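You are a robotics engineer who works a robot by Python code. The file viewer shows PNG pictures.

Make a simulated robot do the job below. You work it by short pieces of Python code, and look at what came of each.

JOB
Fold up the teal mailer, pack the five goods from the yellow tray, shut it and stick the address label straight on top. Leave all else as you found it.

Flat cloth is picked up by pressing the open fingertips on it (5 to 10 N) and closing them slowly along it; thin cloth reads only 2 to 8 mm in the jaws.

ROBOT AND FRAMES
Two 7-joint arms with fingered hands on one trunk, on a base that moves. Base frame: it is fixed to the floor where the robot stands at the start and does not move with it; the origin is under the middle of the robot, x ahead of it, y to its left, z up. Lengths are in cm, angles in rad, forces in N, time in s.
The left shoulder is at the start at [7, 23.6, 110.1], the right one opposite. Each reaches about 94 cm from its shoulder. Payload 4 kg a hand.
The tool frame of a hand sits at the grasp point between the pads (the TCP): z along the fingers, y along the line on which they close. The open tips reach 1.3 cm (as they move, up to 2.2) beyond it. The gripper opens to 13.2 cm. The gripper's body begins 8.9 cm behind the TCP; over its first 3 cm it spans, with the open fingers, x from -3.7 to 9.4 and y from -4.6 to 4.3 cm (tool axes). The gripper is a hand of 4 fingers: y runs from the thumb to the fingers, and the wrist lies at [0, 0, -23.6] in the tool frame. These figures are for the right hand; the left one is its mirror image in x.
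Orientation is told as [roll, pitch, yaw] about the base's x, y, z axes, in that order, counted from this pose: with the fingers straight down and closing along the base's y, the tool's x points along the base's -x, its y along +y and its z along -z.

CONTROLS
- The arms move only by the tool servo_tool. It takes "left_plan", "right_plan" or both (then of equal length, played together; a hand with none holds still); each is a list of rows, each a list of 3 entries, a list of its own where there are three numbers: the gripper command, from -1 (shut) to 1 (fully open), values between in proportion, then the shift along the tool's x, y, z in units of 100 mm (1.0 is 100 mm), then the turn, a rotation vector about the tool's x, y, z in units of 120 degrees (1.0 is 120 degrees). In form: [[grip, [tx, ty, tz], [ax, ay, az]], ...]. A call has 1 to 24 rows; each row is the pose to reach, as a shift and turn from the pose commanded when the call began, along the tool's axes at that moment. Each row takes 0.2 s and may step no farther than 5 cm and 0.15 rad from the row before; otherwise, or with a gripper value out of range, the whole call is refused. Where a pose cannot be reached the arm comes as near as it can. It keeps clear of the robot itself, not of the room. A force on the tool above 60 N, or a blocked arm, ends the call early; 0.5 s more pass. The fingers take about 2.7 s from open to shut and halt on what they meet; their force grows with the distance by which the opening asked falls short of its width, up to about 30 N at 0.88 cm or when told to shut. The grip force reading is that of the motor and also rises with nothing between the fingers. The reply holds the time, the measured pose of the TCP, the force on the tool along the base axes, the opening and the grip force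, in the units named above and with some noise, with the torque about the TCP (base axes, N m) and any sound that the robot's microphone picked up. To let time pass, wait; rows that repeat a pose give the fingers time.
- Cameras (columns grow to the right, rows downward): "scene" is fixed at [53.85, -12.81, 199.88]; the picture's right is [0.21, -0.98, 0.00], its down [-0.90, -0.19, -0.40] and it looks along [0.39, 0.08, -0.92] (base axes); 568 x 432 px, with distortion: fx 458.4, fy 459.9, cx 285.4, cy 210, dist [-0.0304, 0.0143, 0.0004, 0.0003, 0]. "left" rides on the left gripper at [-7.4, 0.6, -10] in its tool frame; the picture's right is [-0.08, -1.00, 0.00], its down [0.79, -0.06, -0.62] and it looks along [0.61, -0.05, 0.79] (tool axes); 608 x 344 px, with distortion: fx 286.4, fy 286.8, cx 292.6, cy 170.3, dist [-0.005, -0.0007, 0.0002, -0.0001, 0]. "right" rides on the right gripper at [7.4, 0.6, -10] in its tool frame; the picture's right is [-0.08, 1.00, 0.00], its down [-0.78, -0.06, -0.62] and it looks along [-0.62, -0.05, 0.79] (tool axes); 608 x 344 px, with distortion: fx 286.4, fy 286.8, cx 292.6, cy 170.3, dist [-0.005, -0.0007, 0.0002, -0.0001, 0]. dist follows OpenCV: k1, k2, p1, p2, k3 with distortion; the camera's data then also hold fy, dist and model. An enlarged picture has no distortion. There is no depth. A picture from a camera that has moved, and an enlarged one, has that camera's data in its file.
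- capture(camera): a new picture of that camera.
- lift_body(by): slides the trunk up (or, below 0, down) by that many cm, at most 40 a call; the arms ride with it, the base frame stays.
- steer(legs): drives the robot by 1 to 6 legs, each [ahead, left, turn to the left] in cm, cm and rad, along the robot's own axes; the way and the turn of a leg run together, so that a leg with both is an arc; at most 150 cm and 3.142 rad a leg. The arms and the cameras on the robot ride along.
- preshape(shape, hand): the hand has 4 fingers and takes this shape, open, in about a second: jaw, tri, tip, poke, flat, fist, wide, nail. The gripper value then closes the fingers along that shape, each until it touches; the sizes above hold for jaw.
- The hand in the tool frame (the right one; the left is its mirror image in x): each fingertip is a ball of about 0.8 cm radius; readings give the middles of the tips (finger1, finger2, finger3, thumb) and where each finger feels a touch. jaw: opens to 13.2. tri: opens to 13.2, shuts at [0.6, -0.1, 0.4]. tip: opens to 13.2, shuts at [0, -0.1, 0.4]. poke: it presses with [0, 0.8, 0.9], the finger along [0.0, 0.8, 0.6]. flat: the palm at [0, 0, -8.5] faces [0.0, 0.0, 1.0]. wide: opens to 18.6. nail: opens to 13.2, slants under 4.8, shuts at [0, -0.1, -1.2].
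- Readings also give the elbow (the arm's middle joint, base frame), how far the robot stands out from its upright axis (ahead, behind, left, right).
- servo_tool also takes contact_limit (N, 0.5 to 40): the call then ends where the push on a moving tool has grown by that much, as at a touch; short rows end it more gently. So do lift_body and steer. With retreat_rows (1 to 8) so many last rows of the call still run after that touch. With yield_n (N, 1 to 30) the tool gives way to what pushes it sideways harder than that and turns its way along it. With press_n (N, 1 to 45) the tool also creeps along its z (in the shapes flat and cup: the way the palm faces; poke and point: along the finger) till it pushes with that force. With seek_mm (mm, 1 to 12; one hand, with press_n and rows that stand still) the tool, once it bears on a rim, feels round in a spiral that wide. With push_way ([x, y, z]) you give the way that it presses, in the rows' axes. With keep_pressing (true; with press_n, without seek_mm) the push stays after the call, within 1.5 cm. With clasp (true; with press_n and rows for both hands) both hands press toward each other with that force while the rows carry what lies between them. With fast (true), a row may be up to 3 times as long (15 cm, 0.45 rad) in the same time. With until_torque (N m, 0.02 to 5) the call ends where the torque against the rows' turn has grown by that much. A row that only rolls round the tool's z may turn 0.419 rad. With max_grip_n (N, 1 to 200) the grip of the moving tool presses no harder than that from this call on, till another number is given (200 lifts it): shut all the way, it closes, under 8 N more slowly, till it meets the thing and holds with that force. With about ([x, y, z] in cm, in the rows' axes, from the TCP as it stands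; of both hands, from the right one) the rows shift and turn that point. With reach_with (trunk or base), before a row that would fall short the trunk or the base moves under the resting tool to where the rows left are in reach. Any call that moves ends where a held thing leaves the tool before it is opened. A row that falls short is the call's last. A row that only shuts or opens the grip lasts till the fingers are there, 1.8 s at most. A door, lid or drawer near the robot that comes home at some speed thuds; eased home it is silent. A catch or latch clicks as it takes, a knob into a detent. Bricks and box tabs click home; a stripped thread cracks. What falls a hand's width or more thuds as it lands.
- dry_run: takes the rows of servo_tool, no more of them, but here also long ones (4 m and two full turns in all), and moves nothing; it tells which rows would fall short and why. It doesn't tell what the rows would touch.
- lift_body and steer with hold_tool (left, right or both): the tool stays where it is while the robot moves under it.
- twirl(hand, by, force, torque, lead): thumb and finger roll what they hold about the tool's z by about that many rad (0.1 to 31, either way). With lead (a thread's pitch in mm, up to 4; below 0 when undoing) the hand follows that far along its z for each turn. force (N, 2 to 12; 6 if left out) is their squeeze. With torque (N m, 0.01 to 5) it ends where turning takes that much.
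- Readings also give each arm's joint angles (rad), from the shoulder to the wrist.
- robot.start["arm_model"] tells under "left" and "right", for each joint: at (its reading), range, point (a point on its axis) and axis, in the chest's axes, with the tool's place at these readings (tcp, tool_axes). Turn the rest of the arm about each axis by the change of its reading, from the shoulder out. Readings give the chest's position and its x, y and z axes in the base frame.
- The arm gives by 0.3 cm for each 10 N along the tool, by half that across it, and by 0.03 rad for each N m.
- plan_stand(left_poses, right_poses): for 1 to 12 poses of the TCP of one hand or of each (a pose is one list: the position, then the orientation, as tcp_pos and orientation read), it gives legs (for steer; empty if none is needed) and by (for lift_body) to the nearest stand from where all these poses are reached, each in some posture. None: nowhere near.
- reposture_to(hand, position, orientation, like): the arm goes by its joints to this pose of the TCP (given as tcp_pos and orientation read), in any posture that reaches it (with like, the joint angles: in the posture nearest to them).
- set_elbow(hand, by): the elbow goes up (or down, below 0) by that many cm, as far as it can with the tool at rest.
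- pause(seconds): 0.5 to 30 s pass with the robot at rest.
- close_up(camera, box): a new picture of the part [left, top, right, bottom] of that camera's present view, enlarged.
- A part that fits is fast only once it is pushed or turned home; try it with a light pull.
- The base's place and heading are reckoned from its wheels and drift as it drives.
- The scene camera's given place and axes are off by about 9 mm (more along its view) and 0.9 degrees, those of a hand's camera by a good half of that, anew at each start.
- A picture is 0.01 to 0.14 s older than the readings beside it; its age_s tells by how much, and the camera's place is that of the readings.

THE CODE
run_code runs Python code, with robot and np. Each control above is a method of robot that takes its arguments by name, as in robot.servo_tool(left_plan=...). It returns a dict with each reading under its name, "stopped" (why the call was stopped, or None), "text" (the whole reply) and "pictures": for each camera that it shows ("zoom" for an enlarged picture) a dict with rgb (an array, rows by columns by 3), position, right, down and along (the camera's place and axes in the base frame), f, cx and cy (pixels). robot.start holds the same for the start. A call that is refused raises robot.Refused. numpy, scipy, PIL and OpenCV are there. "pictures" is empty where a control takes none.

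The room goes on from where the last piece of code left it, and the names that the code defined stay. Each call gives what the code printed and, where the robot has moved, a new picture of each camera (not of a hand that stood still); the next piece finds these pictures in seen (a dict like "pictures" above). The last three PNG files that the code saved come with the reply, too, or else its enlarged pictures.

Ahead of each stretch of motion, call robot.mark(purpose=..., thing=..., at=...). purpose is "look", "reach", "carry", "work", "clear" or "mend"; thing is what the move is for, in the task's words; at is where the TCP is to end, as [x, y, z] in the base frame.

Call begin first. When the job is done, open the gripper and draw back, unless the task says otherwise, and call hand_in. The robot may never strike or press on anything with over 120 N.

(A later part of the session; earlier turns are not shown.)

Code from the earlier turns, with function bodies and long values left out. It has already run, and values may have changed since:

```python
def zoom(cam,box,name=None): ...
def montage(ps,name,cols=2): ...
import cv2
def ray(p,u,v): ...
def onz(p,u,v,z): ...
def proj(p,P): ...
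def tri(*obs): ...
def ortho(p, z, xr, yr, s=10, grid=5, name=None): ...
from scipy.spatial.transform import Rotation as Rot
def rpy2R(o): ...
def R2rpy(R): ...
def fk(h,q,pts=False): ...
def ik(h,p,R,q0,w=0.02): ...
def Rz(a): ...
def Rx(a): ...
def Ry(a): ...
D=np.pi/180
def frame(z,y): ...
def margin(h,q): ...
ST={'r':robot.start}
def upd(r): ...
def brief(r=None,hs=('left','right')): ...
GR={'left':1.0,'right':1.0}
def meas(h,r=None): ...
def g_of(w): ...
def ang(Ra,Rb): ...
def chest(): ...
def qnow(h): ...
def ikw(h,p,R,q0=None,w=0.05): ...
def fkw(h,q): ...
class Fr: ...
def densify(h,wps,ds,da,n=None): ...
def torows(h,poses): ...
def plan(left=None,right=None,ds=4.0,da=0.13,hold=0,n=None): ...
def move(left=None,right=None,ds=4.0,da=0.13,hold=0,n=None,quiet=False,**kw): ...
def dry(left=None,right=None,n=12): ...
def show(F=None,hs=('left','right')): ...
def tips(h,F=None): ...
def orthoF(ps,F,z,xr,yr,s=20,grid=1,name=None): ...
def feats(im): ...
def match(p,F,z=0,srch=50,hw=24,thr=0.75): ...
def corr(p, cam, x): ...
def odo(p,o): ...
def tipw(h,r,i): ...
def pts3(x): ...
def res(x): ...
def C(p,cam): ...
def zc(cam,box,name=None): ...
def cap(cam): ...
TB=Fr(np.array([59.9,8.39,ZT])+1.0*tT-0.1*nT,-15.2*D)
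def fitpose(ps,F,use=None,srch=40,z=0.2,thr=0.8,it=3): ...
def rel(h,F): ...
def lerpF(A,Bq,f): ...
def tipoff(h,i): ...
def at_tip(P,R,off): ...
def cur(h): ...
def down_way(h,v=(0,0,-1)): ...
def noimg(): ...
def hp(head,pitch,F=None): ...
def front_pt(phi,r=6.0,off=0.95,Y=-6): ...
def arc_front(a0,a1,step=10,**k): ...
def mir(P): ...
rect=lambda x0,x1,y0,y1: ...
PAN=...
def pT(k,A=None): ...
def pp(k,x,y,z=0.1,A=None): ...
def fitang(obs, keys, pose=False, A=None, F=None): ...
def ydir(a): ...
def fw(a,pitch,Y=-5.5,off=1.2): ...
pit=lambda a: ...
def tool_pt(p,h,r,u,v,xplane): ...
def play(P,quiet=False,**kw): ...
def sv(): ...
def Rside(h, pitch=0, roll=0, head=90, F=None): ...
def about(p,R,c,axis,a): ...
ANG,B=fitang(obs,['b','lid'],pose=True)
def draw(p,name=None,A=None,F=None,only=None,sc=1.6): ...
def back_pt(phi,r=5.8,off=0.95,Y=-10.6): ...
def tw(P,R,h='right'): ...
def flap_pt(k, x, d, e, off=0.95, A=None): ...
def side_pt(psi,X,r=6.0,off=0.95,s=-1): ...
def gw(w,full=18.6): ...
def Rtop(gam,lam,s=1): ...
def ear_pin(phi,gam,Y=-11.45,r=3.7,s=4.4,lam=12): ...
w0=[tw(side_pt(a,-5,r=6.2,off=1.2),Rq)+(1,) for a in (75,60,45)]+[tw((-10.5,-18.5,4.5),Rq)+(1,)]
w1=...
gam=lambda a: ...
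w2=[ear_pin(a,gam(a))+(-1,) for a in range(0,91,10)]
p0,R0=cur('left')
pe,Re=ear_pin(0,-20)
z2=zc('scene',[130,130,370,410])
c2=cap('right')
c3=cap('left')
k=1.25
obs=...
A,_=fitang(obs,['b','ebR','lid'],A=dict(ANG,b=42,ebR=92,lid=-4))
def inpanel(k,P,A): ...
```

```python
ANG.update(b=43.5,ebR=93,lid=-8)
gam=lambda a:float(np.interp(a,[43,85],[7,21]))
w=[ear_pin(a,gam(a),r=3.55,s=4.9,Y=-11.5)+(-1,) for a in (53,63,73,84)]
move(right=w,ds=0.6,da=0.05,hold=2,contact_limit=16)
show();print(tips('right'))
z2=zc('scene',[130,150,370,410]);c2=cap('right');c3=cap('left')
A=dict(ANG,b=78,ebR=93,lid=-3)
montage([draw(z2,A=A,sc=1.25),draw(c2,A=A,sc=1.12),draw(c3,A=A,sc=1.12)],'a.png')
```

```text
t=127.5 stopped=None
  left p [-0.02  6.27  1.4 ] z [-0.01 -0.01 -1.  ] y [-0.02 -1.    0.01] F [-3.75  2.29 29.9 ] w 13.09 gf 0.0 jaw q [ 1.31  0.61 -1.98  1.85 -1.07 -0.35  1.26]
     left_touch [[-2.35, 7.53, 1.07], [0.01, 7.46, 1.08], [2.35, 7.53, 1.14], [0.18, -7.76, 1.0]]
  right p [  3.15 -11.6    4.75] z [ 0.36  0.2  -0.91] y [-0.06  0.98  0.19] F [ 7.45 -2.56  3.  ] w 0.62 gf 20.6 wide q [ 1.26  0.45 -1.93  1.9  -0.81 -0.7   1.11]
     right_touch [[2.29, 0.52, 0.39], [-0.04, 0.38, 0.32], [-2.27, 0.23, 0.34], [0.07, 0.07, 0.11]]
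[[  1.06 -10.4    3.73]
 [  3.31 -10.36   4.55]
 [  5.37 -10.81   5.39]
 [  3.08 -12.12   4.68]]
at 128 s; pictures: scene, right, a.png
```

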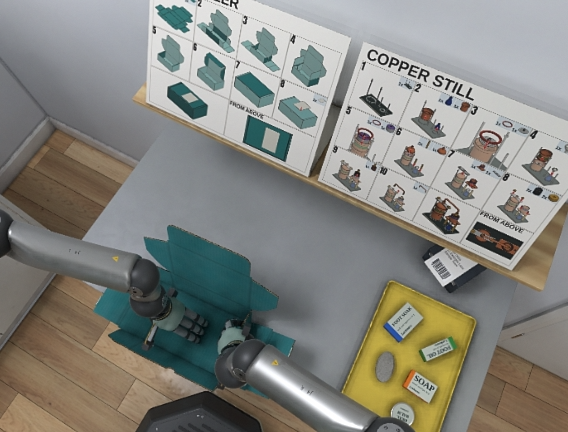

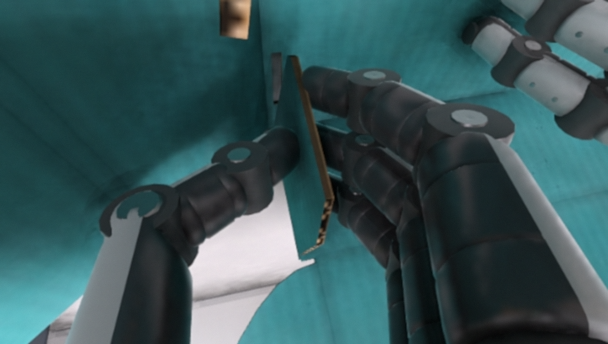

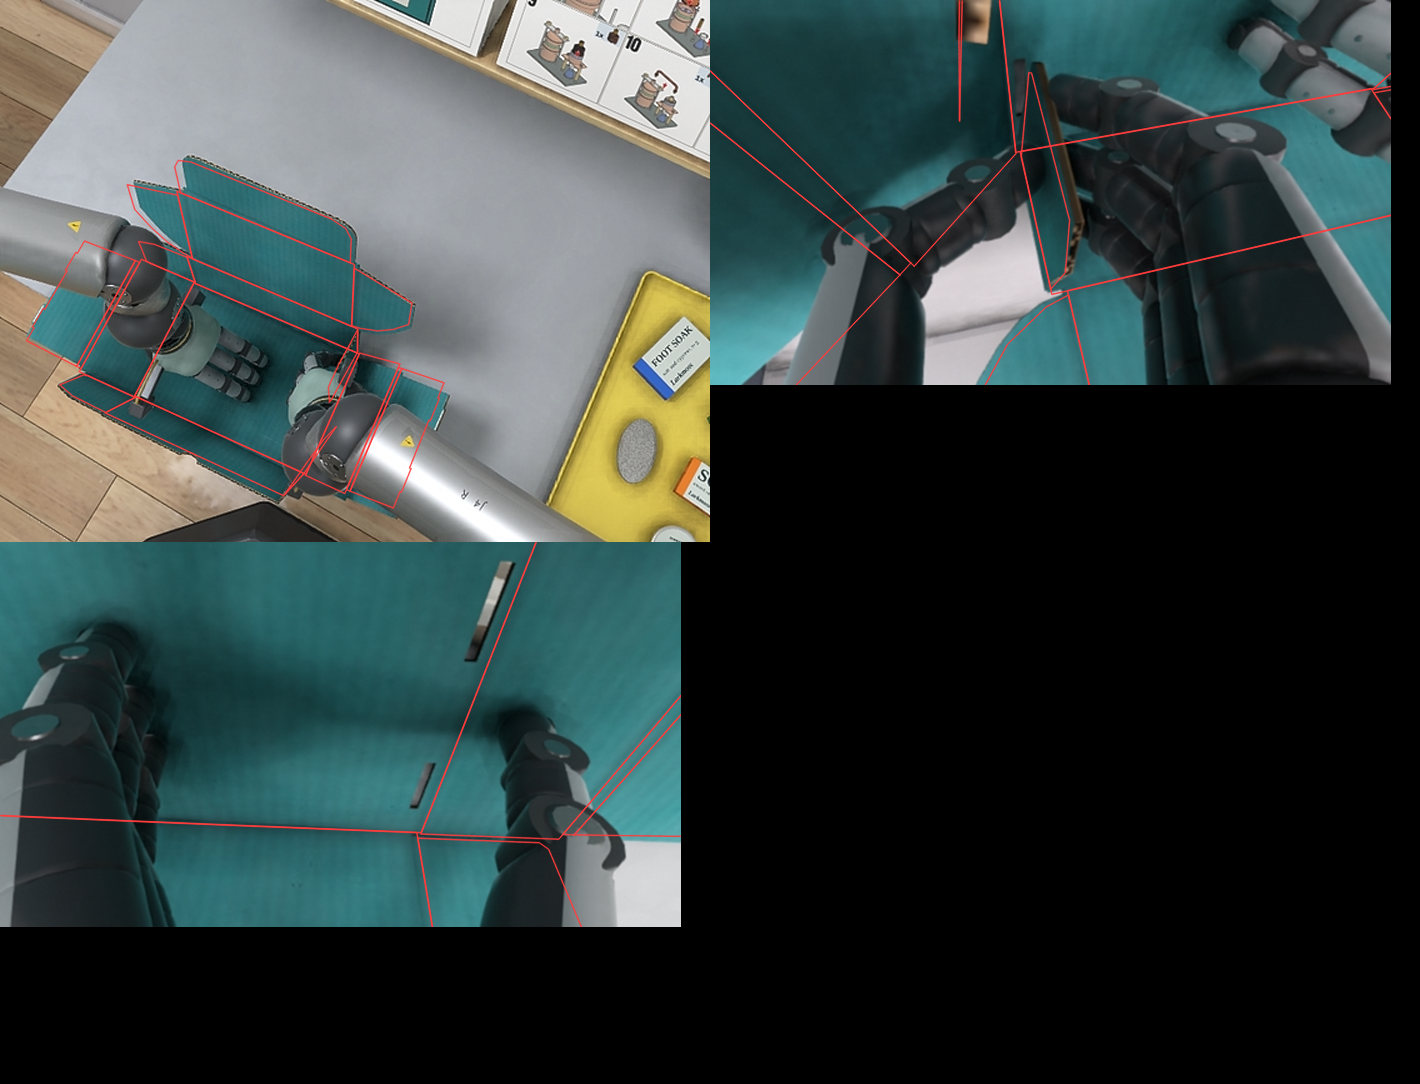

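```python
w=[ear_pin(a,21,r=3.55,s=4.9,Y=-11.5)+(-1,) for a in (89,94)]
move(right=w,ds=0.5,da=0.05,hold=2,contact_limit=10)
show(hs=['right'])
z2=zc('scene',[110,200,310,400]);c2=cap('right')
A=dict(ANG,b=88,ebR=95,lid=-2,f=64,oR=38)
montage([draw(z2,A=A,sc=1.6),draw(c2,A=A,sc=1.12)],'a.png')
def Rcap(pitch,roll=0,yaw=0):
    z=hp(-90+yaw,pitch);R=frame(z,(1,0,0));R=Rot.from_rotvec(z*roll*D).as_matrix()@R
    return B.R@R
print(B.R.T@Rcap(15,3))
wl=[(B.p(0,6.5,5),cur('left')[1]),(B.p(-2.5,9,13),B.F((0,-0.15,-1),(0.15,-1,0))),(B.p(-2.5,19,14),B.F((0,-0.7,-0.7),(0.7,-0.5,0.5))),(B.p(-1,22,8),Rcap(20)),(B.p(-1,10,4),Rcap(15,3))]
dry(left=wl,n=24)
q=qnow('left')
for p,R,g in plan(left=wl,n=10)['left']:
    q,e,er=ikw('left',p,R,q);print(q,round(e,2),round(er,3),B.inv(fkw('left',q)[2][3]))
```

```text
t=128.8 stopped=None
  right p [  2.43 -11.55   3.82] z [ 0.36  0.21 -0.91] y [-0.08  0.98  0.2 ] F [ 4.58 -4.18  5.2 ] w 0.62 gf 19.9 wide q [ 1.24  0.45 -1.95  1.9  -0.77 -0.72  1.06]
     right_touch [[2.38, 0.62, 0.44], [0.1, 0.41, 0.27], [-2.18, 0.14, 0.33], [-0.06, 0.2, 0.11]]
[[ 0.05  1.    0.  ]
 [ 0.26 -0.01 -0.97]
 [-0.96  0.05 -0.26]]
every row is in reach
left fingertips at the last pose, as now bent (base frame): [[73.4, 23.0, 86.3], [73.6, 23.5, 84.0], [73.8, 24.1, 81.8], [58.9, 26.3, 83.3]]
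[ 1.42  0.75 -1.92  2.05 -1.15 -0.28  1.4 ] 0.0 0.0 [-4.57 35.57 49.7 ]
[ 1.47  1.01 -1.86  2.2  -1.09 -0.17  1.42] 0.0 0.0 [-10.21  42.49  51.86]
[ 1.42  1.23 -1.85  2.15 -0.94  0.01  1.33] 0.0 0.0 [-16.44  46.95  51.94]
[ 1.37  1.39 -1.87  2.07 -0.8   0.22  1.3 ] 0.0 0.0 [-21.56  49.3   52.21]
[ 1.32  1.5  -1.9   1.97 -0.64  0.45  1.33] 0.0 0.0 [-25.18  50.42  52.52]
[ 1.24  1.43 -1.93  1.81 -0.55  0.65  1.49] 0.0 0.0 [-23.48  49.86  51.41]
[ 1.12  1.37 -1.92  1.65 -0.42  0.85  1.69] 0.0 0.0 [-21.93  49.13  49.66]
[ 0.94  1.3  -1.83  1.49 -0.26  1.02  1.94] 0.0 0.0 [-21.13  48.29  47.03]
[ 0.77  1.2  -1.73  1.44 -0.11  1.03  2.09] 0.0 0.0 [-20.27  46.86  43.56]
[ 0.69  1.06 -1.69  1.42 -0.03  0.94  2.1 ] 0.0 0.0 [-18.59  44.14  39.43]
at 129 s; pictures: scene, right, a.png
```

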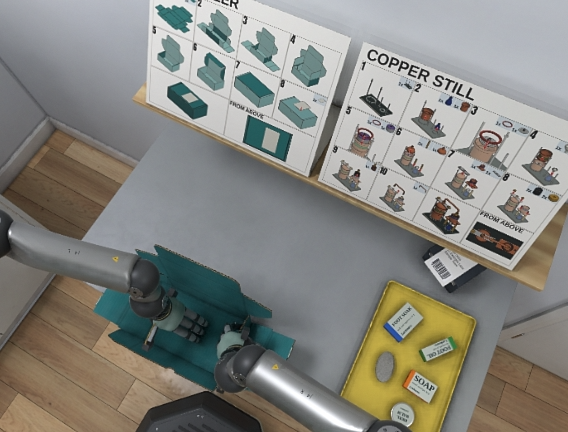

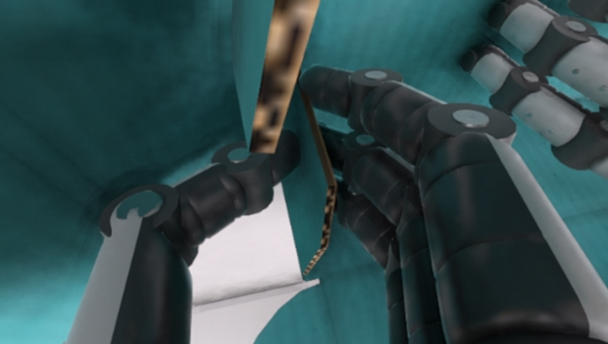

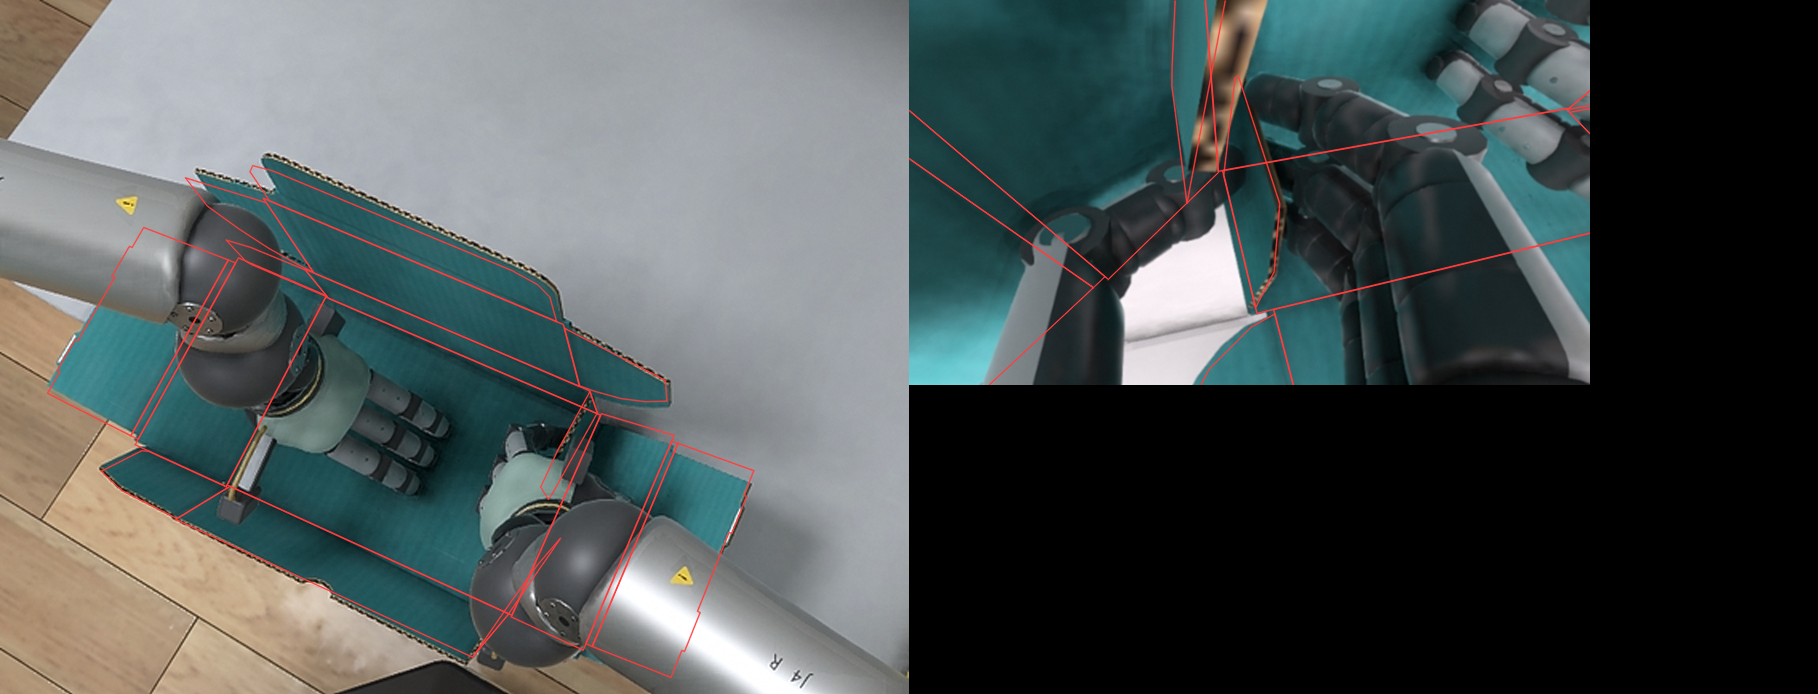

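```python
ANG.update(b=87.5,ebR=95,lid=-2.5,f=63,oR=37)
wl=[(B.p(0,6.5,5),cur('left')[1]),(B.p(-2.5,9,13),B.F((0,-0.15,-1),(0.15,-1,0))),(B.p(-2.5,19,14),B.F((0,-0.7,-0.7),(0.7,-0.5,0.5))),(B.p(-1.2,21,7),Rcap(16,3))]
robot.mark(purpose='reach',thing='front and back walls of the mailer',at=B.p(-0.2,10.5,3.8).tolist())
move(left=wl,ds=3.5)
upd(robot.preshape(shape='wide',hand='left'));GR['left']=1.0
show();print(tips('left'))
z2=zc('scene',[90,200,310,400]);c3=cap('left')
montage([draw(z2,sc=1.5),draw(c3,sc=1.2)],'a.png')
```

```text
t=134.3 stopped=None
  left p [-1.26 21.14  6.78] z [ 0.01 -0.96 -0.27] y [ 1.   -0.01  0.05] F [0.72 0.53 0.6 ] w 18.41 gf 0.1 wide q [ 0.7   1.21 -1.69  1.34 -0.1   1.16  2.04]
  right p [  2.21 -11.37   3.86] z [ 0.35  0.21 -0.91] y [-0.08  0.98  0.2 ] F [ 0.37 -1.56  5.9 ] w 0.71 gf 20.1 wide q [ 1.24  0.45 -1.95  1.9  -0.76 -0.72  1.06]
     right_touch [[2.3, 0.5, 0.28], [0.0, 0.39, 0.23], [-2.36, 0.31, 0.37], [-0.02, 0.19, 0.08]]
[[  8.74  21.47   9.85]
 [  8.82  22.21   7.65]
 [  8.97  22.82   5.36]
 [-11.39  22.61   6.71]]
at 134 s; pictures: scene, left, a.png
```

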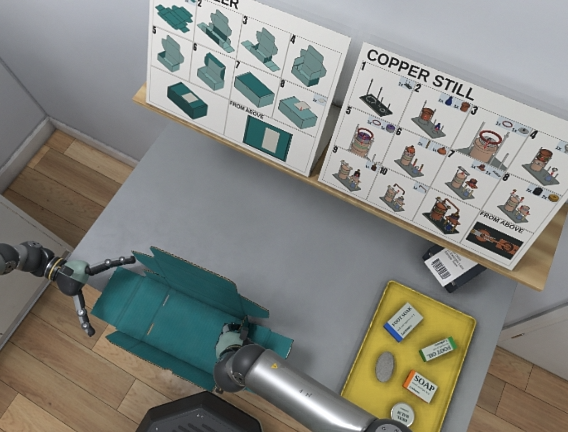

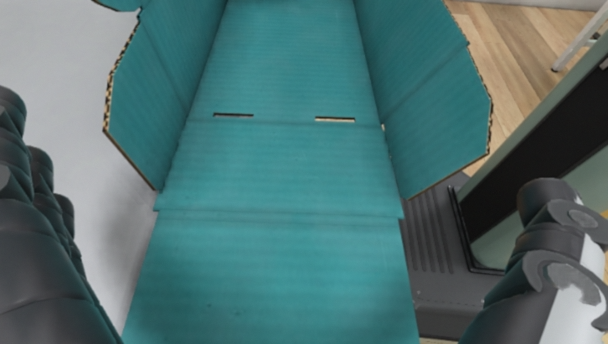

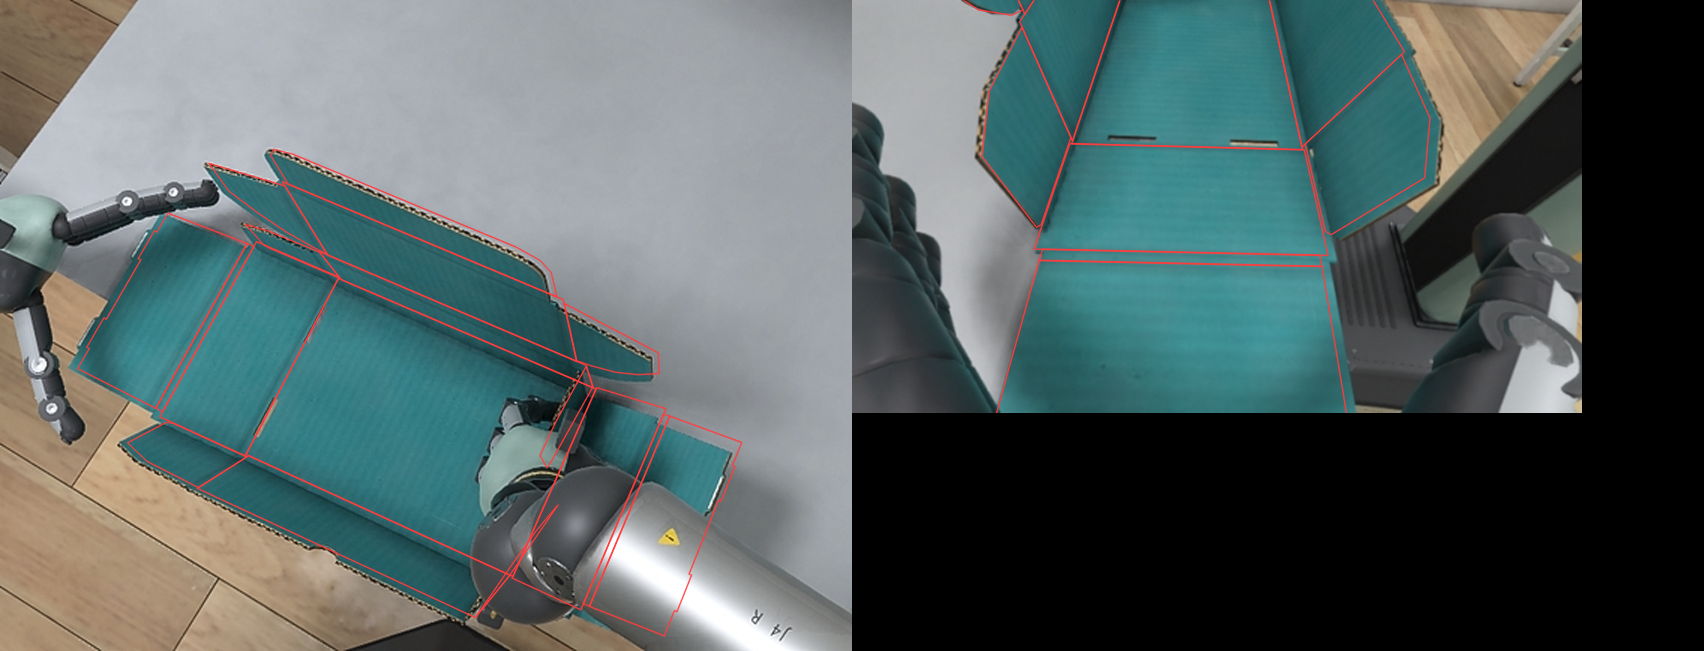

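```python
obs=[(c3,'base',5.7,11.15,213,115),(c3,'base',2.52,11.15,254,116),(c3,'base',-2.52,11.15,315,119),(c3,'base',-5.7,11.15,356,120),(c3,'oL',7.8,19.62,154,209),(c3,'oL',-7.8,19.62,404,218),
(c3,'efL',-13.7,18.68,488,153),(c3,'efL',-14.95,16.15,492,100),(c3,'ebL',13.7,18.68,105,131),(c3,'ebL',8.35,18.68,155,190),(z2,'f',-15.42,0,323/1.5,549/1.5)]
ANG,B=fitang(obs,['f','b'],pose=True)
Rc=Rcap(12,3)
w=[(B.p(-1.05,19.5,4.0),Rc),(B.p(-1.05,10.9,3.9),Rc)]
move(left=w[:1],ds=2);move(left=w[1:],ds=1.2,contact_limit=5)
show();print(tips('left'))
z2=zc('scene',[90,200,310,400]);c3=cap('left')
montage([draw(z2,sc=1.5),draw(c3,sc=1.2)],'a.png')
```

```text
{'f': np.float64(63.8), 'b': np.float64(83.3)} res cm [ 0.11  0.15 -0.05  0.19  0.12  0.1  -0.06  0.14  0.22  0.03 -0.17 -0.08 -0.32  0.   -0.25  0.25 -0.02  0.14  0.26  0.11  0.18  0.53] (array([3.33, 7.2 , 0.  ]), np.float64(4.630381058413763))
t=138.9 stopped=None
  left p [-1.09 11.17  3.92] z [-0.   -0.98 -0.2 ] y [ 1.   -0.01  0.05] F [-0.19  2.1  -0.8 ] w 18.55 gf 0.0 wide q [ 0.65  1.05 -1.68  1.36  0.01  1.05  2.1 ]
     left_touch [None, [-0.18, 3.28, -7.56], None, [-0.3, -7.54, -3.93]]
  right p [  2.94 -11.53   3.85] z [ 0.35  0.21 -0.91] y [-0.1   0.98  0.19] F [ 0.22 -1.18  5.6 ] w 0.66 gf 20.0 wide q [ 1.24  0.45 -1.95  1.9  -0.77 -0.72  1.06]
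     right_touch [[2.31, 0.39, 0.33], [-0.05, 0.38, 0.25], [-2.29, 0.4, 0.29], [0.07, 0.06, 0.13]]
[[  8.99  11.8    6.91]
 [  9.04  12.24   4.72]
 [  9.15  12.65   2.39]
 [-11.34  12.99   3.78]]
at 139 s; pictures: scene, left, a.png
```

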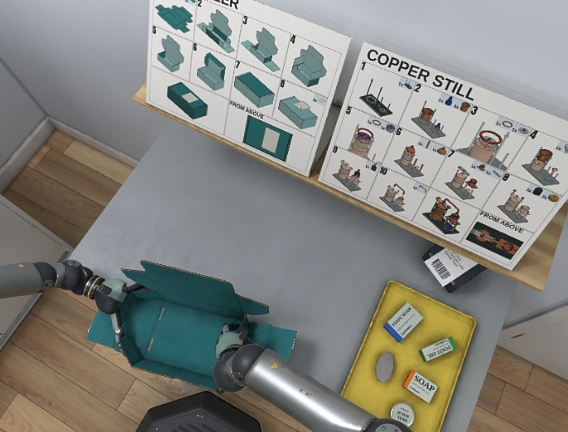

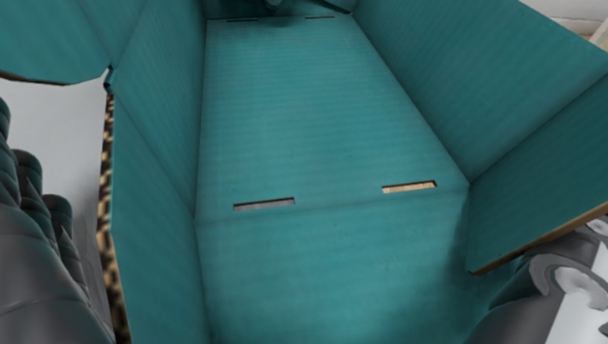

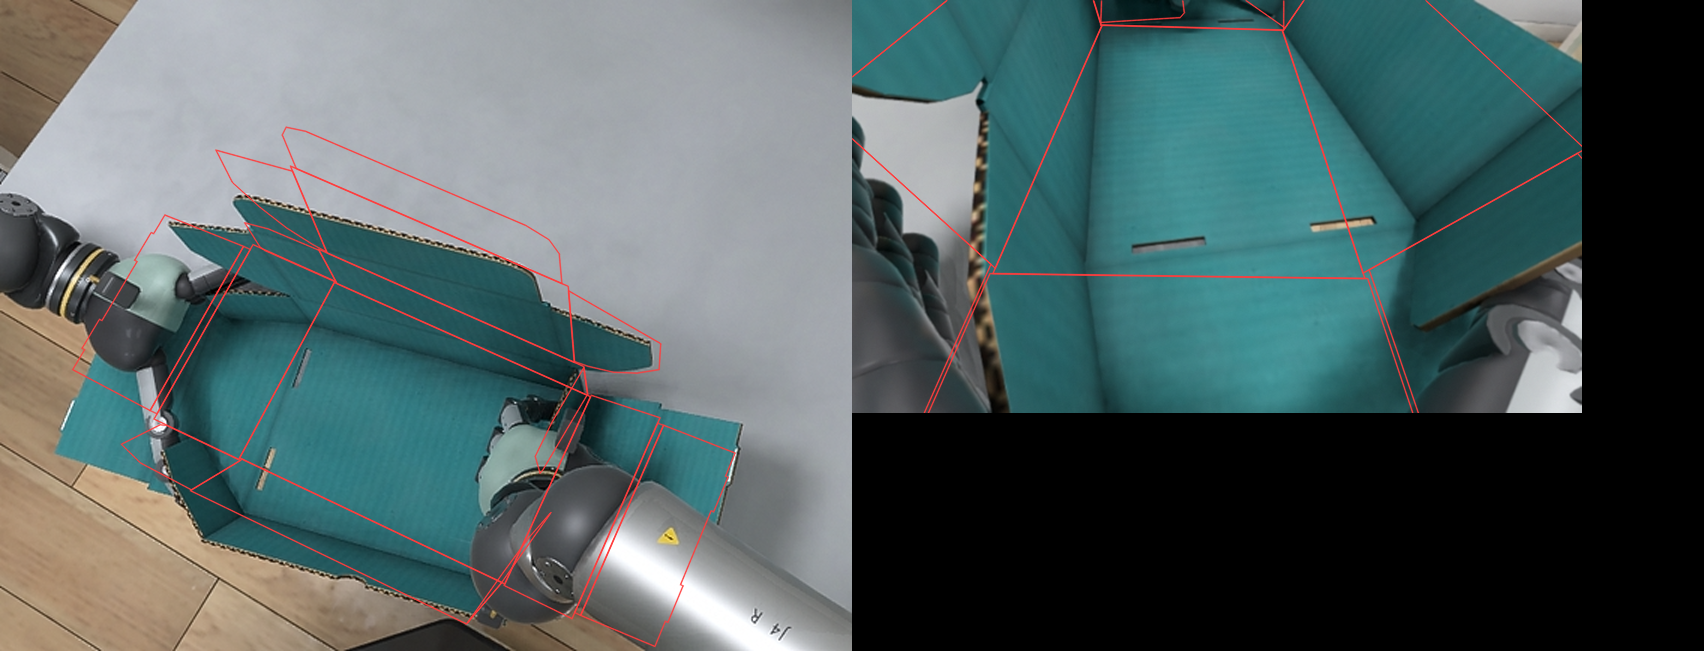

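```python
B_old=B
obs=[(c3,'base',5.7,11.15,233,208),(c3,'base',2.52,11.15,295,202),(c3,'base',-2.52,11.15,382,190),(c3,'base',-5.7,11.15,437,184),(c3,'base',5.7,-11.15,226,21),(c3,'base',-5.7,-11.15,335,16),
(z2,'base',5.7,11.15,308/1.5,350/1.5),(z2,'base',-5.7,11.15,260/1.5,489/1.5),
(c3,'efL',-8.35,18.68,474,274),(c3,'b',15.5,11.5,108,92),(z2,'f',-15.42,11.5,203/1.5,540/1.5),(z2,'f',-15.42,1.05,338/1.5,577/1.5),(z2,'efL',-13.7,18.68,162/1.5,444/1.5),(z2,'ebL',13.7,18.68,192/1.5,302/1.5),
(z2,'dL',27.4,17.6,170/1.5,224/1.5),(z2,'dR',27.4,-17.6,651/1.5,342/1.5)]
ANG,B=fitang(obs,['f','b','efL','ebL','lid'],pose=True,A=dict(ANG,efL=45,ebL=20),F=Fr(B.p(-2,-0.5,0),B.a+9*D))
show();print(tips('left'));print(tips('right'))
montage([draw(z2,sc=1.5),draw(c3,sc=1.2)],'a.png')
```

```text
{'f': np.float64(70.9), 'b': np.float64(85.6), 'efL': np.float64(44.0), 'ebL': np.float64(15.3), 'lid': np.float64(0.1)} res cm [ 0.08  0.39 -0.02  0.24  0.23  0.28  0.06  0.21 -0.02  0.2   0.02  0.21  0.18 -0.13  0.03  0.07 -0.12  0.15  0.04 -0.05  0.13  0.    0.16 -0.02
  0.34  0.52  1.05  0.14 -0.14 -0.07 -0.08 -0.01] (array([1.74, 5.93, 0.  ]), np.float64(14.200692781000239))
t=138.9 stopped=None
  left p [ 2.63 12.03  3.92] z [-0.17 -0.96 -0.2 ] y [ 0.98 -0.18  0.05] F [ 0.16  2.1  -0.8 ] w 18.55 gf 0.0 wide q [ 0.65  1.05 -1.68  1.36  0.01  1.05  2.1 ]
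     left_touch [None, [-0.18, 3.28, -7.56], None, [-0.3, -7.54, -3.93]]
  right p [  2.83 -11.02   3.85] z [ 0.38  0.15 -0.91] y [0.07 0.98 0.19] F [ 0.02 -1.2   5.6 ] w 0.66 gf 20.0 wide q [ 1.24  0.45 -1.95  1.9  -0.77 -0.72  1.06]
     right_touch [[2.31, 0.39, 0.33], [-0.05, 0.38, 0.25], [-2.29, 0.4, 0.29], [0.07, 0.06, 0.13]]
[[12.68 10.97  6.91]
 [12.8  11.4   4.72]
 [12.98 11.78  2.39]
 [-7.17 15.53  3.78]]
[[  0.94  -9.61   2.78]
 [  3.06 -10.04   3.7 ]
 [  5.28 -10.32   4.42]
 [  2.85 -11.55   3.77]]
at 139 s; pictures: a.png
```

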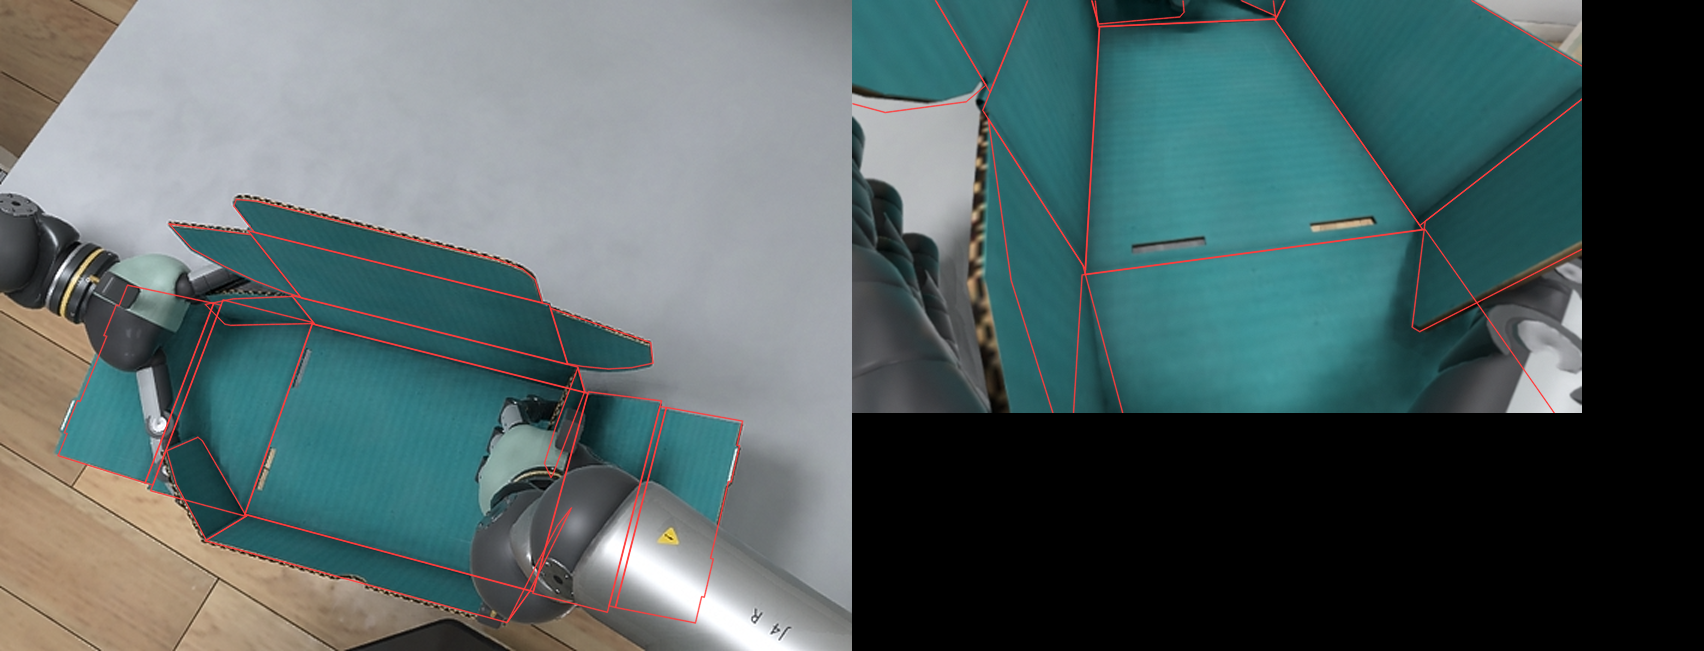

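```python
TH_WL=np.array([0,-10.2,-1.4])
Rc=Rcap(12,3,yaw=14)
p0,R0=cur('left')
Rm=Rcap(12,3,yaw=2)
w=[(at_tip(B.p(-8.9,13.3,3.7),Rm,TH_WL),Rm),(at_tip(B.p(-10.0,10.6,3.6),Rc,TH_WL),Rc)]
dry(left=w)
robot.mark(purpose='mend',thing='front wall of the mailer',at=w[-1][0].tolist())
move(left=w,ds=1.0,da=0.05,contact_limit=6)
show();print(tips('left'))
z2=zc('scene',[70,200,310,420]);c3=cap('left')
montage([draw(z2,sc=1.5),draw(c3,sc=1.2)],'a.png')
```

```text
every row is in reach
left fingertips at the last pose, as now bent (base frame): [[73.2, 28.8, 87.9], [73.3, 29.3, 85.7], [73.4, 29.7, 83.4], [53.3, 25.5, 83.6]]
t=141.2 stopped=None
  left p [ 0.1  11.53  4.51] z [ 0.23 -0.95 -0.21] y [0.97 0.21 0.11] F [-1.12  0.88  0.3 ] w 18.51 gf 0.0 wide q [ 0.29  1.16 -1.53  1.66  0.45  0.65  2.19]
     left_touch [None, None, None, [-0.17, -10.08, -0.92]]
  right p [  2.72 -10.94   3.96] z [ 0.38  0.16 -0.91] y [0.07 0.98 0.19] F [ 0.91 -0.58  6.7 ] w 0.64 gf 19.9 wide q [ 1.24  0.45 -1.95  1.9  -0.77 -0.71  1.06]
     right_touch [[2.27, 0.4, 0.26], [0.02, 0.49, 0.26], [-2.26, 0.38, 0.39], [0.01, 0.21, 0.08]]
[[  9.61  14.37   8.06]
 [  9.66  14.86   5.88]
 [  9.8   15.33   3.56]
 [-10.27  10.98   3.82]]
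at 141 s; pictures: scene, left, a.png
```

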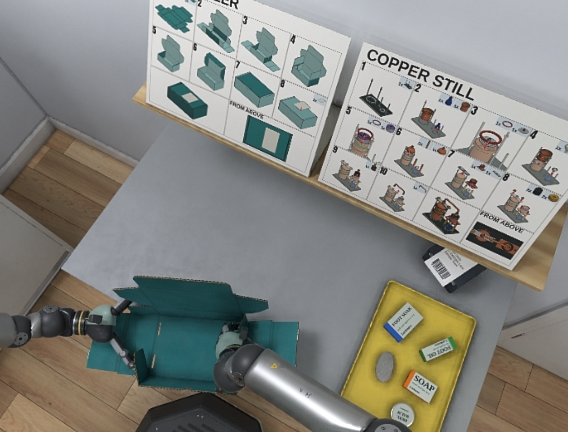

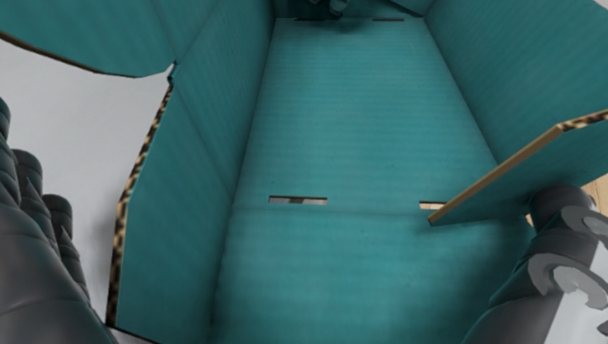

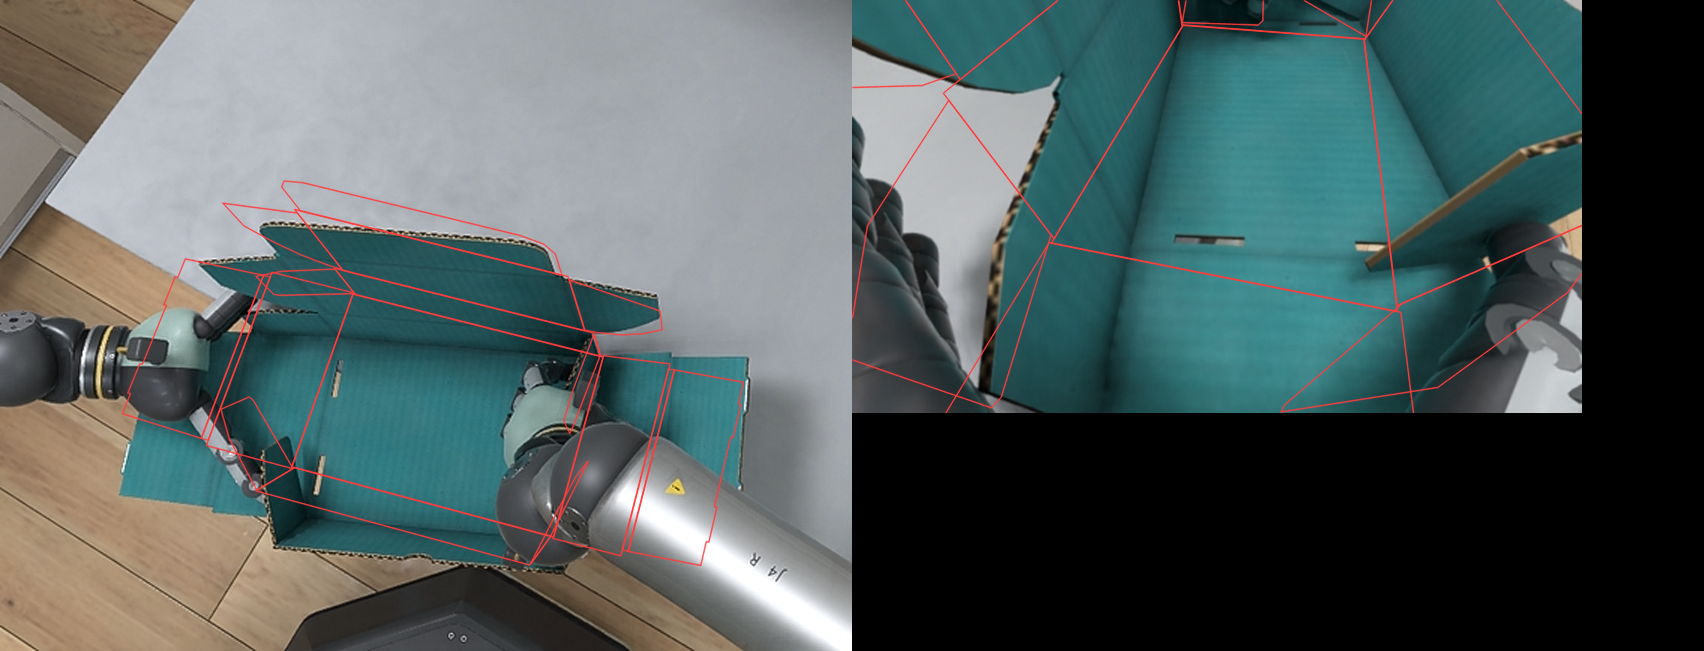

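```python
k=1.5
obs=[(c3,'base',5.7,11.15,269,200),(c3,'base',2.52,11.15,327,201),(c3,'base',-2.52,11.15,420,205),(c3,'base',-2.52,-11.15,373,19),(c3,'base',-5.7,-11.15,403,20),
(z2,'base',5.7,11.15,340/k,361/k),(z2,'base',-5.7,11.15,316/k,494/k),(z2,'iL',-7.07,27.82,120/k,494/k),(z2,'oL',-7.8,19.62,213/k,512/k),
(c3,'efL',-8.35,18.68,431,222),(c3,'efL',-13.7,18.68,560,127),(c3,'b',15.5,11.5,171,82),(z2,'f',-15.42,11.5,274/k,547/k),(z2,'f',-15.42,1.05,404/k,557/k),(c3,'ebL',13.7,18.68,110,326),
(z2,'dL',27.4,17.6,200/k,263/k),(z2,'dR',27.4,-17.6,657/k,296/k),(z2,'iR',7.07,-27.82,748/k,358/k)]
ANG,B=fitang(obs,['f','b','efL','ebL','lid','oR'],pose=True,A=dict(ANG,efL=70,ebL=15),F=Fr(B.p(-2,-0.5,0),B.a+9*D))
show();print(tips('left'));print(tips('right'))
c2=cap('right')
montage([draw(z2,sc=1.5),draw(c3,sc=1.2),draw(c2,sc=1.2)],'a.png')
```

```text
{'f': np.float64(70.0), 'b': np.float64(84.9), 'efL': np.float64(73.1), 'ebL': np.float64(1.2), 'lid': np.float64(0.9), 'oR': np.float64(36.9)} res cm [ 0.01  0.18 -0.07  0.3  -0.04  0.29  0.07  0.35  0.19  0.28  0.3  -0.13  0.19  0.08  0.29  0.12  0.21  0.05 -0.23 -0.19 -0.01  0.27  0.02  0.26
  0.2   0.18  0.25  0.32 -0.    0.05  0.05 -0.11  0.15  0.13  0.02 -0.07] (array([0.25, 4.09, 0.  ]), np.float64(23.509857030554144))
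t=141.2 stopped=None
  left p [ 4.07 12.46  4.51] z [ 0.07 -0.97 -0.21] y [0.99 0.05 0.11] F [-0.96  1.05  0.3 ] w 18.51 gf 0.0 wide q [ 0.29  1.16 -1.53  1.66  0.45  0.65  2.19]
     left_touch [None, None, None, [-0.17, -10.08, -0.92]]
  right p [  3.02 -10.15   3.96] z [ 0.4   0.09 -0.91] y [0.22 0.96 0.19] F [ 0.8  -0.72  6.7 ] w 0.64 gf 19.9 wide q [ 1.24  0.45 -1.95  1.9  -0.77 -0.71  1.06]
     right_touch [[2.27, 0.4, 0.26], [0.02, 0.49, 0.26], [-2.26, 0.38, 0.39], [0.01, 0.21, 0.08]]
[[13.91 13.72  8.06]
 [14.04 14.2   5.88]
 [14.26 14.64  3.56]
 [-6.26 13.59  3.82]]
[[  1.37  -8.54   2.93]
 [  3.46  -9.22   3.69]
 [  5.55  -9.85   4.53]
 [  2.95 -10.67   3.88]]
at 141 s; pictures: a.png
```

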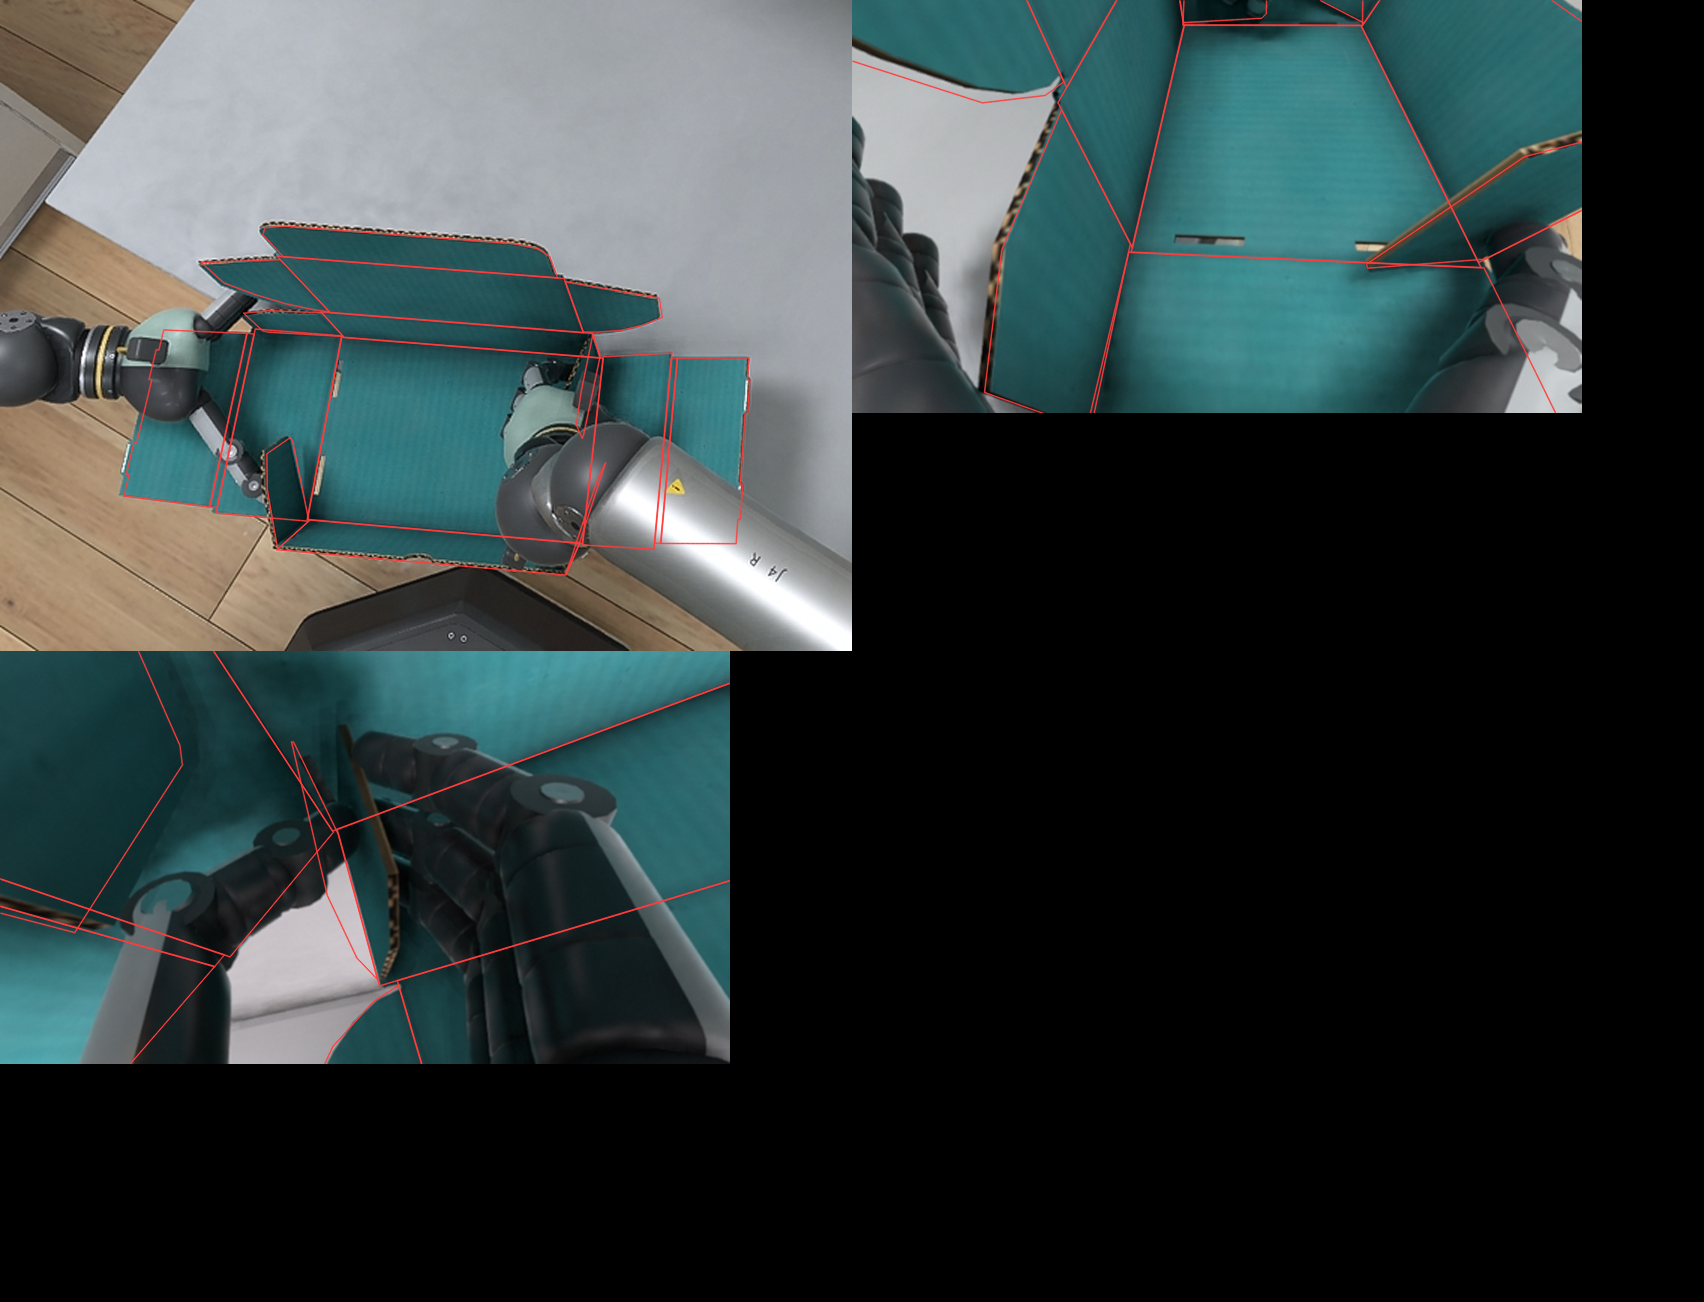

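```python
def links(w,shape='jaw',tipsT=None):
    # polylines (tool frame, right hand) ball, DIP, PIP, MCP with radii, by opening w
    W=[0.2,6,13.2,18.5]
    T=np.array([[[-1.0,0.4],[-2.5,-0.8],[-3.9,-3.8]],[[-3.9,0.6],[-4.8,-1.0],[-5.0,-4.1]],[[-7.56,0.44],[-7.3,-1.4],[-6.0,-4.3]],[[-10.2,-1.4],[-9.5,-3.0],[-7.2,-5.4]]])
    Fg=np.array([[[0.8,0.5],[2.4,-0.8],[4.2,-3.6]],[[3.8,0.6],[4.7,-1.1],[5.2,-4.1]],[[7.4,0.5],[7.05,-1.4],[6.1,-4.4]],[[10.1,-1.2],[9.3,-2.9],[7.2,-5.4]]])
    ip=lambda M:np.array([[np.interp(w,W,M[:,i,j]) for j in (0,1)] for i in range(3)])
    out=[]
    for x,M,b in [(0,ip(T),(-2.9,-9.2))]+[(x,ip(Fg),(3.0,-9.2)) for x in (2.3,0,-2.3)]:
        P=np.c_[np.full(4,x),np.vstack([M,b])];rr=[0.8,1.05,1.15,1.15]
        pts=[];rad=[]
        for i in range(3):
            for f in np.linspace(0,1,5)[:-1] if i<2 else np.linspace(0,1,7): pts.append(P[i]+f*(P[i+1]-P[i]));rad.append(rr[i]+f*(rr[i+1]-rr[i]))
        out.append((np.array(pts),np.array(rad)))
    return out
BODY=[((0,0,-11.5),3.8),((0,0,-14),3.8),((0,0,-18),3.5),((0,0,-23.6),4.8),((7.9,0.6,-10.4),1.7),((5.5,0.3,-14),1.0),((-4.4,0,-12.5),1.7)]
def handpts(h,p,R,w):
    m=np.array([1 if h=='right' else -1,1,1]);out={}
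    for n,(P,r) in zip(('thumb','f1','f2','f3'),links(w)): out[n]=(p+(P*m)@R.T,r)
    out['body']=(p+(np.array([b[0] for b in BODY])*m)@R.T,np.array([b[1] for b in BODY]))
    return out
def pdist(k,P,A=None,F=None):
    F=F or B;R,t=pT(k,A);Q=(F.inv(P)-t)@R;poly=np.array(PAN[k][3],np.float32)
    d2=np.array([max(0,-cv2.pointPolygonTest(poly,(float(q[0]),float(q[1])),True)) for q in Q])
    return np.hypot(d2,Q[:,2]-0.1)-0.1
def clear(h,p,R,w,A=None,F=None,keys=None,lim=0.6,table=True):
    out=[]
    for n,(P,r) in handpts(h,p,R,w).items():
        for k in keys or PAN:
            d=pdist(k,P,A,F)-r;i=int(d.argmin())
            if d[i]<lim: out.append('%s[%d]-%s %.1f'%(n,i,k,d[i]))
        if table:
            Q=TB.inv(P);d=np.where(Q[:,0]>0,Q[:,2],np.hypot(Q[:,0],np.maximum(Q[:,2],0)))-r
            if d.min()<lim: out.append('%s[%d]-table %.1f'%(n,d.argmin(),d.min()))
    return out
def checkpath(h,w,full,n=12,**k):
    for p,R,g in plan(**{h:w},n=n)[h]: print(B.inv(p),clear(h,p,R,(g+1)/2*full,**k))
def Rcap(pitch,dz=0.05,yaw=0,F=None):
    z=hp(-90+yaw,pitch);y=np.array([np.cos(yaw*D),np.sin(yaw*D),dz]);return (F or B).R@frame(z,y)
def lw(P,yaw,F=None,pitch=12,g=None):
    R=Rcap(pitch,0.05,yaw,F);return (at_tip((F or B).p(P),R,TH_WL),R,g)
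print(clear('left',*cur('left'),18.5))
w=[lw((-7.5,15.2,3.8),10),lw((-10.3,15.5,3.6),19),lw((-10.5,12.5,3.5),19),lw((-10.4,10.6,3.5),17)]
checkpath('left',w,18.6,A=dict(ANG,efL=28,f=66));dry(left=w)
```

```text
['thumb[0]-efL 0.0', 'f2[11]-ebL 0.1']
[ 3.69 13.38  4.36] ['thumb[4]-efL -0.3', 'f2[10]-ebL 0.6']
[ 3.3 14.3  4.2] ['thumb[4]-efL -0.9']
[ 2.91 15.22  4.05] ['thumb[6]-efL -1.0', 'body[6]-iL 0.5']
[ 2.31 15.83  3.96] ['thumb[6]-efL -0.4', 'body[6]-iL 0.6']
[ 1.59 16.29  3.92] ['thumb[6]-efL 0.4']
[ 0.87 16.75  3.87] []
[ 0.15 17.2   3.82] []
[-0.23 16.82  3.78] ['body[6]-iL 0.5']
[-0.31 15.66  3.74] ['f1[0]-ebL 0.4', 'body[6]-iL 0.1']
[-0.38 14.49  3.7 ] ['f1[1]-ebL -0.2', 'f2[1]-ebL -0.2', 'f3[1]-ebL 0.2', 'body[6]-iL 0.1']
[-0.31 13.33  3.7 ] ['thumb[1]-f 0.2', 'thumb[11]-efL 0.1', 'f1[2]-ebL -0.7', 'f2[3]-ebL -1.0', 'f3[3]-ebL -0.7', 'body[6]-iL 0.1']
[-0.23 12.17  3.7 ] ['thumb[3]-f -0.2', 'thumb[12]-efL -0.6', 'f1[3]-ebL -1.1', 'f2[4]-ebL -1.0', 'f3[4]-ebL -1.1', 'body[6]-iL 0.1']
every row is in reach
left fingertips at the last pose, as now bent (base frame): [[68.2, 30.0, 86.5], [68.1, 30.5, 84.3], [68.0, 30.8, 82.0], [49.4, 22.1, 83.4]]
at 141 s; pictures: scene
```

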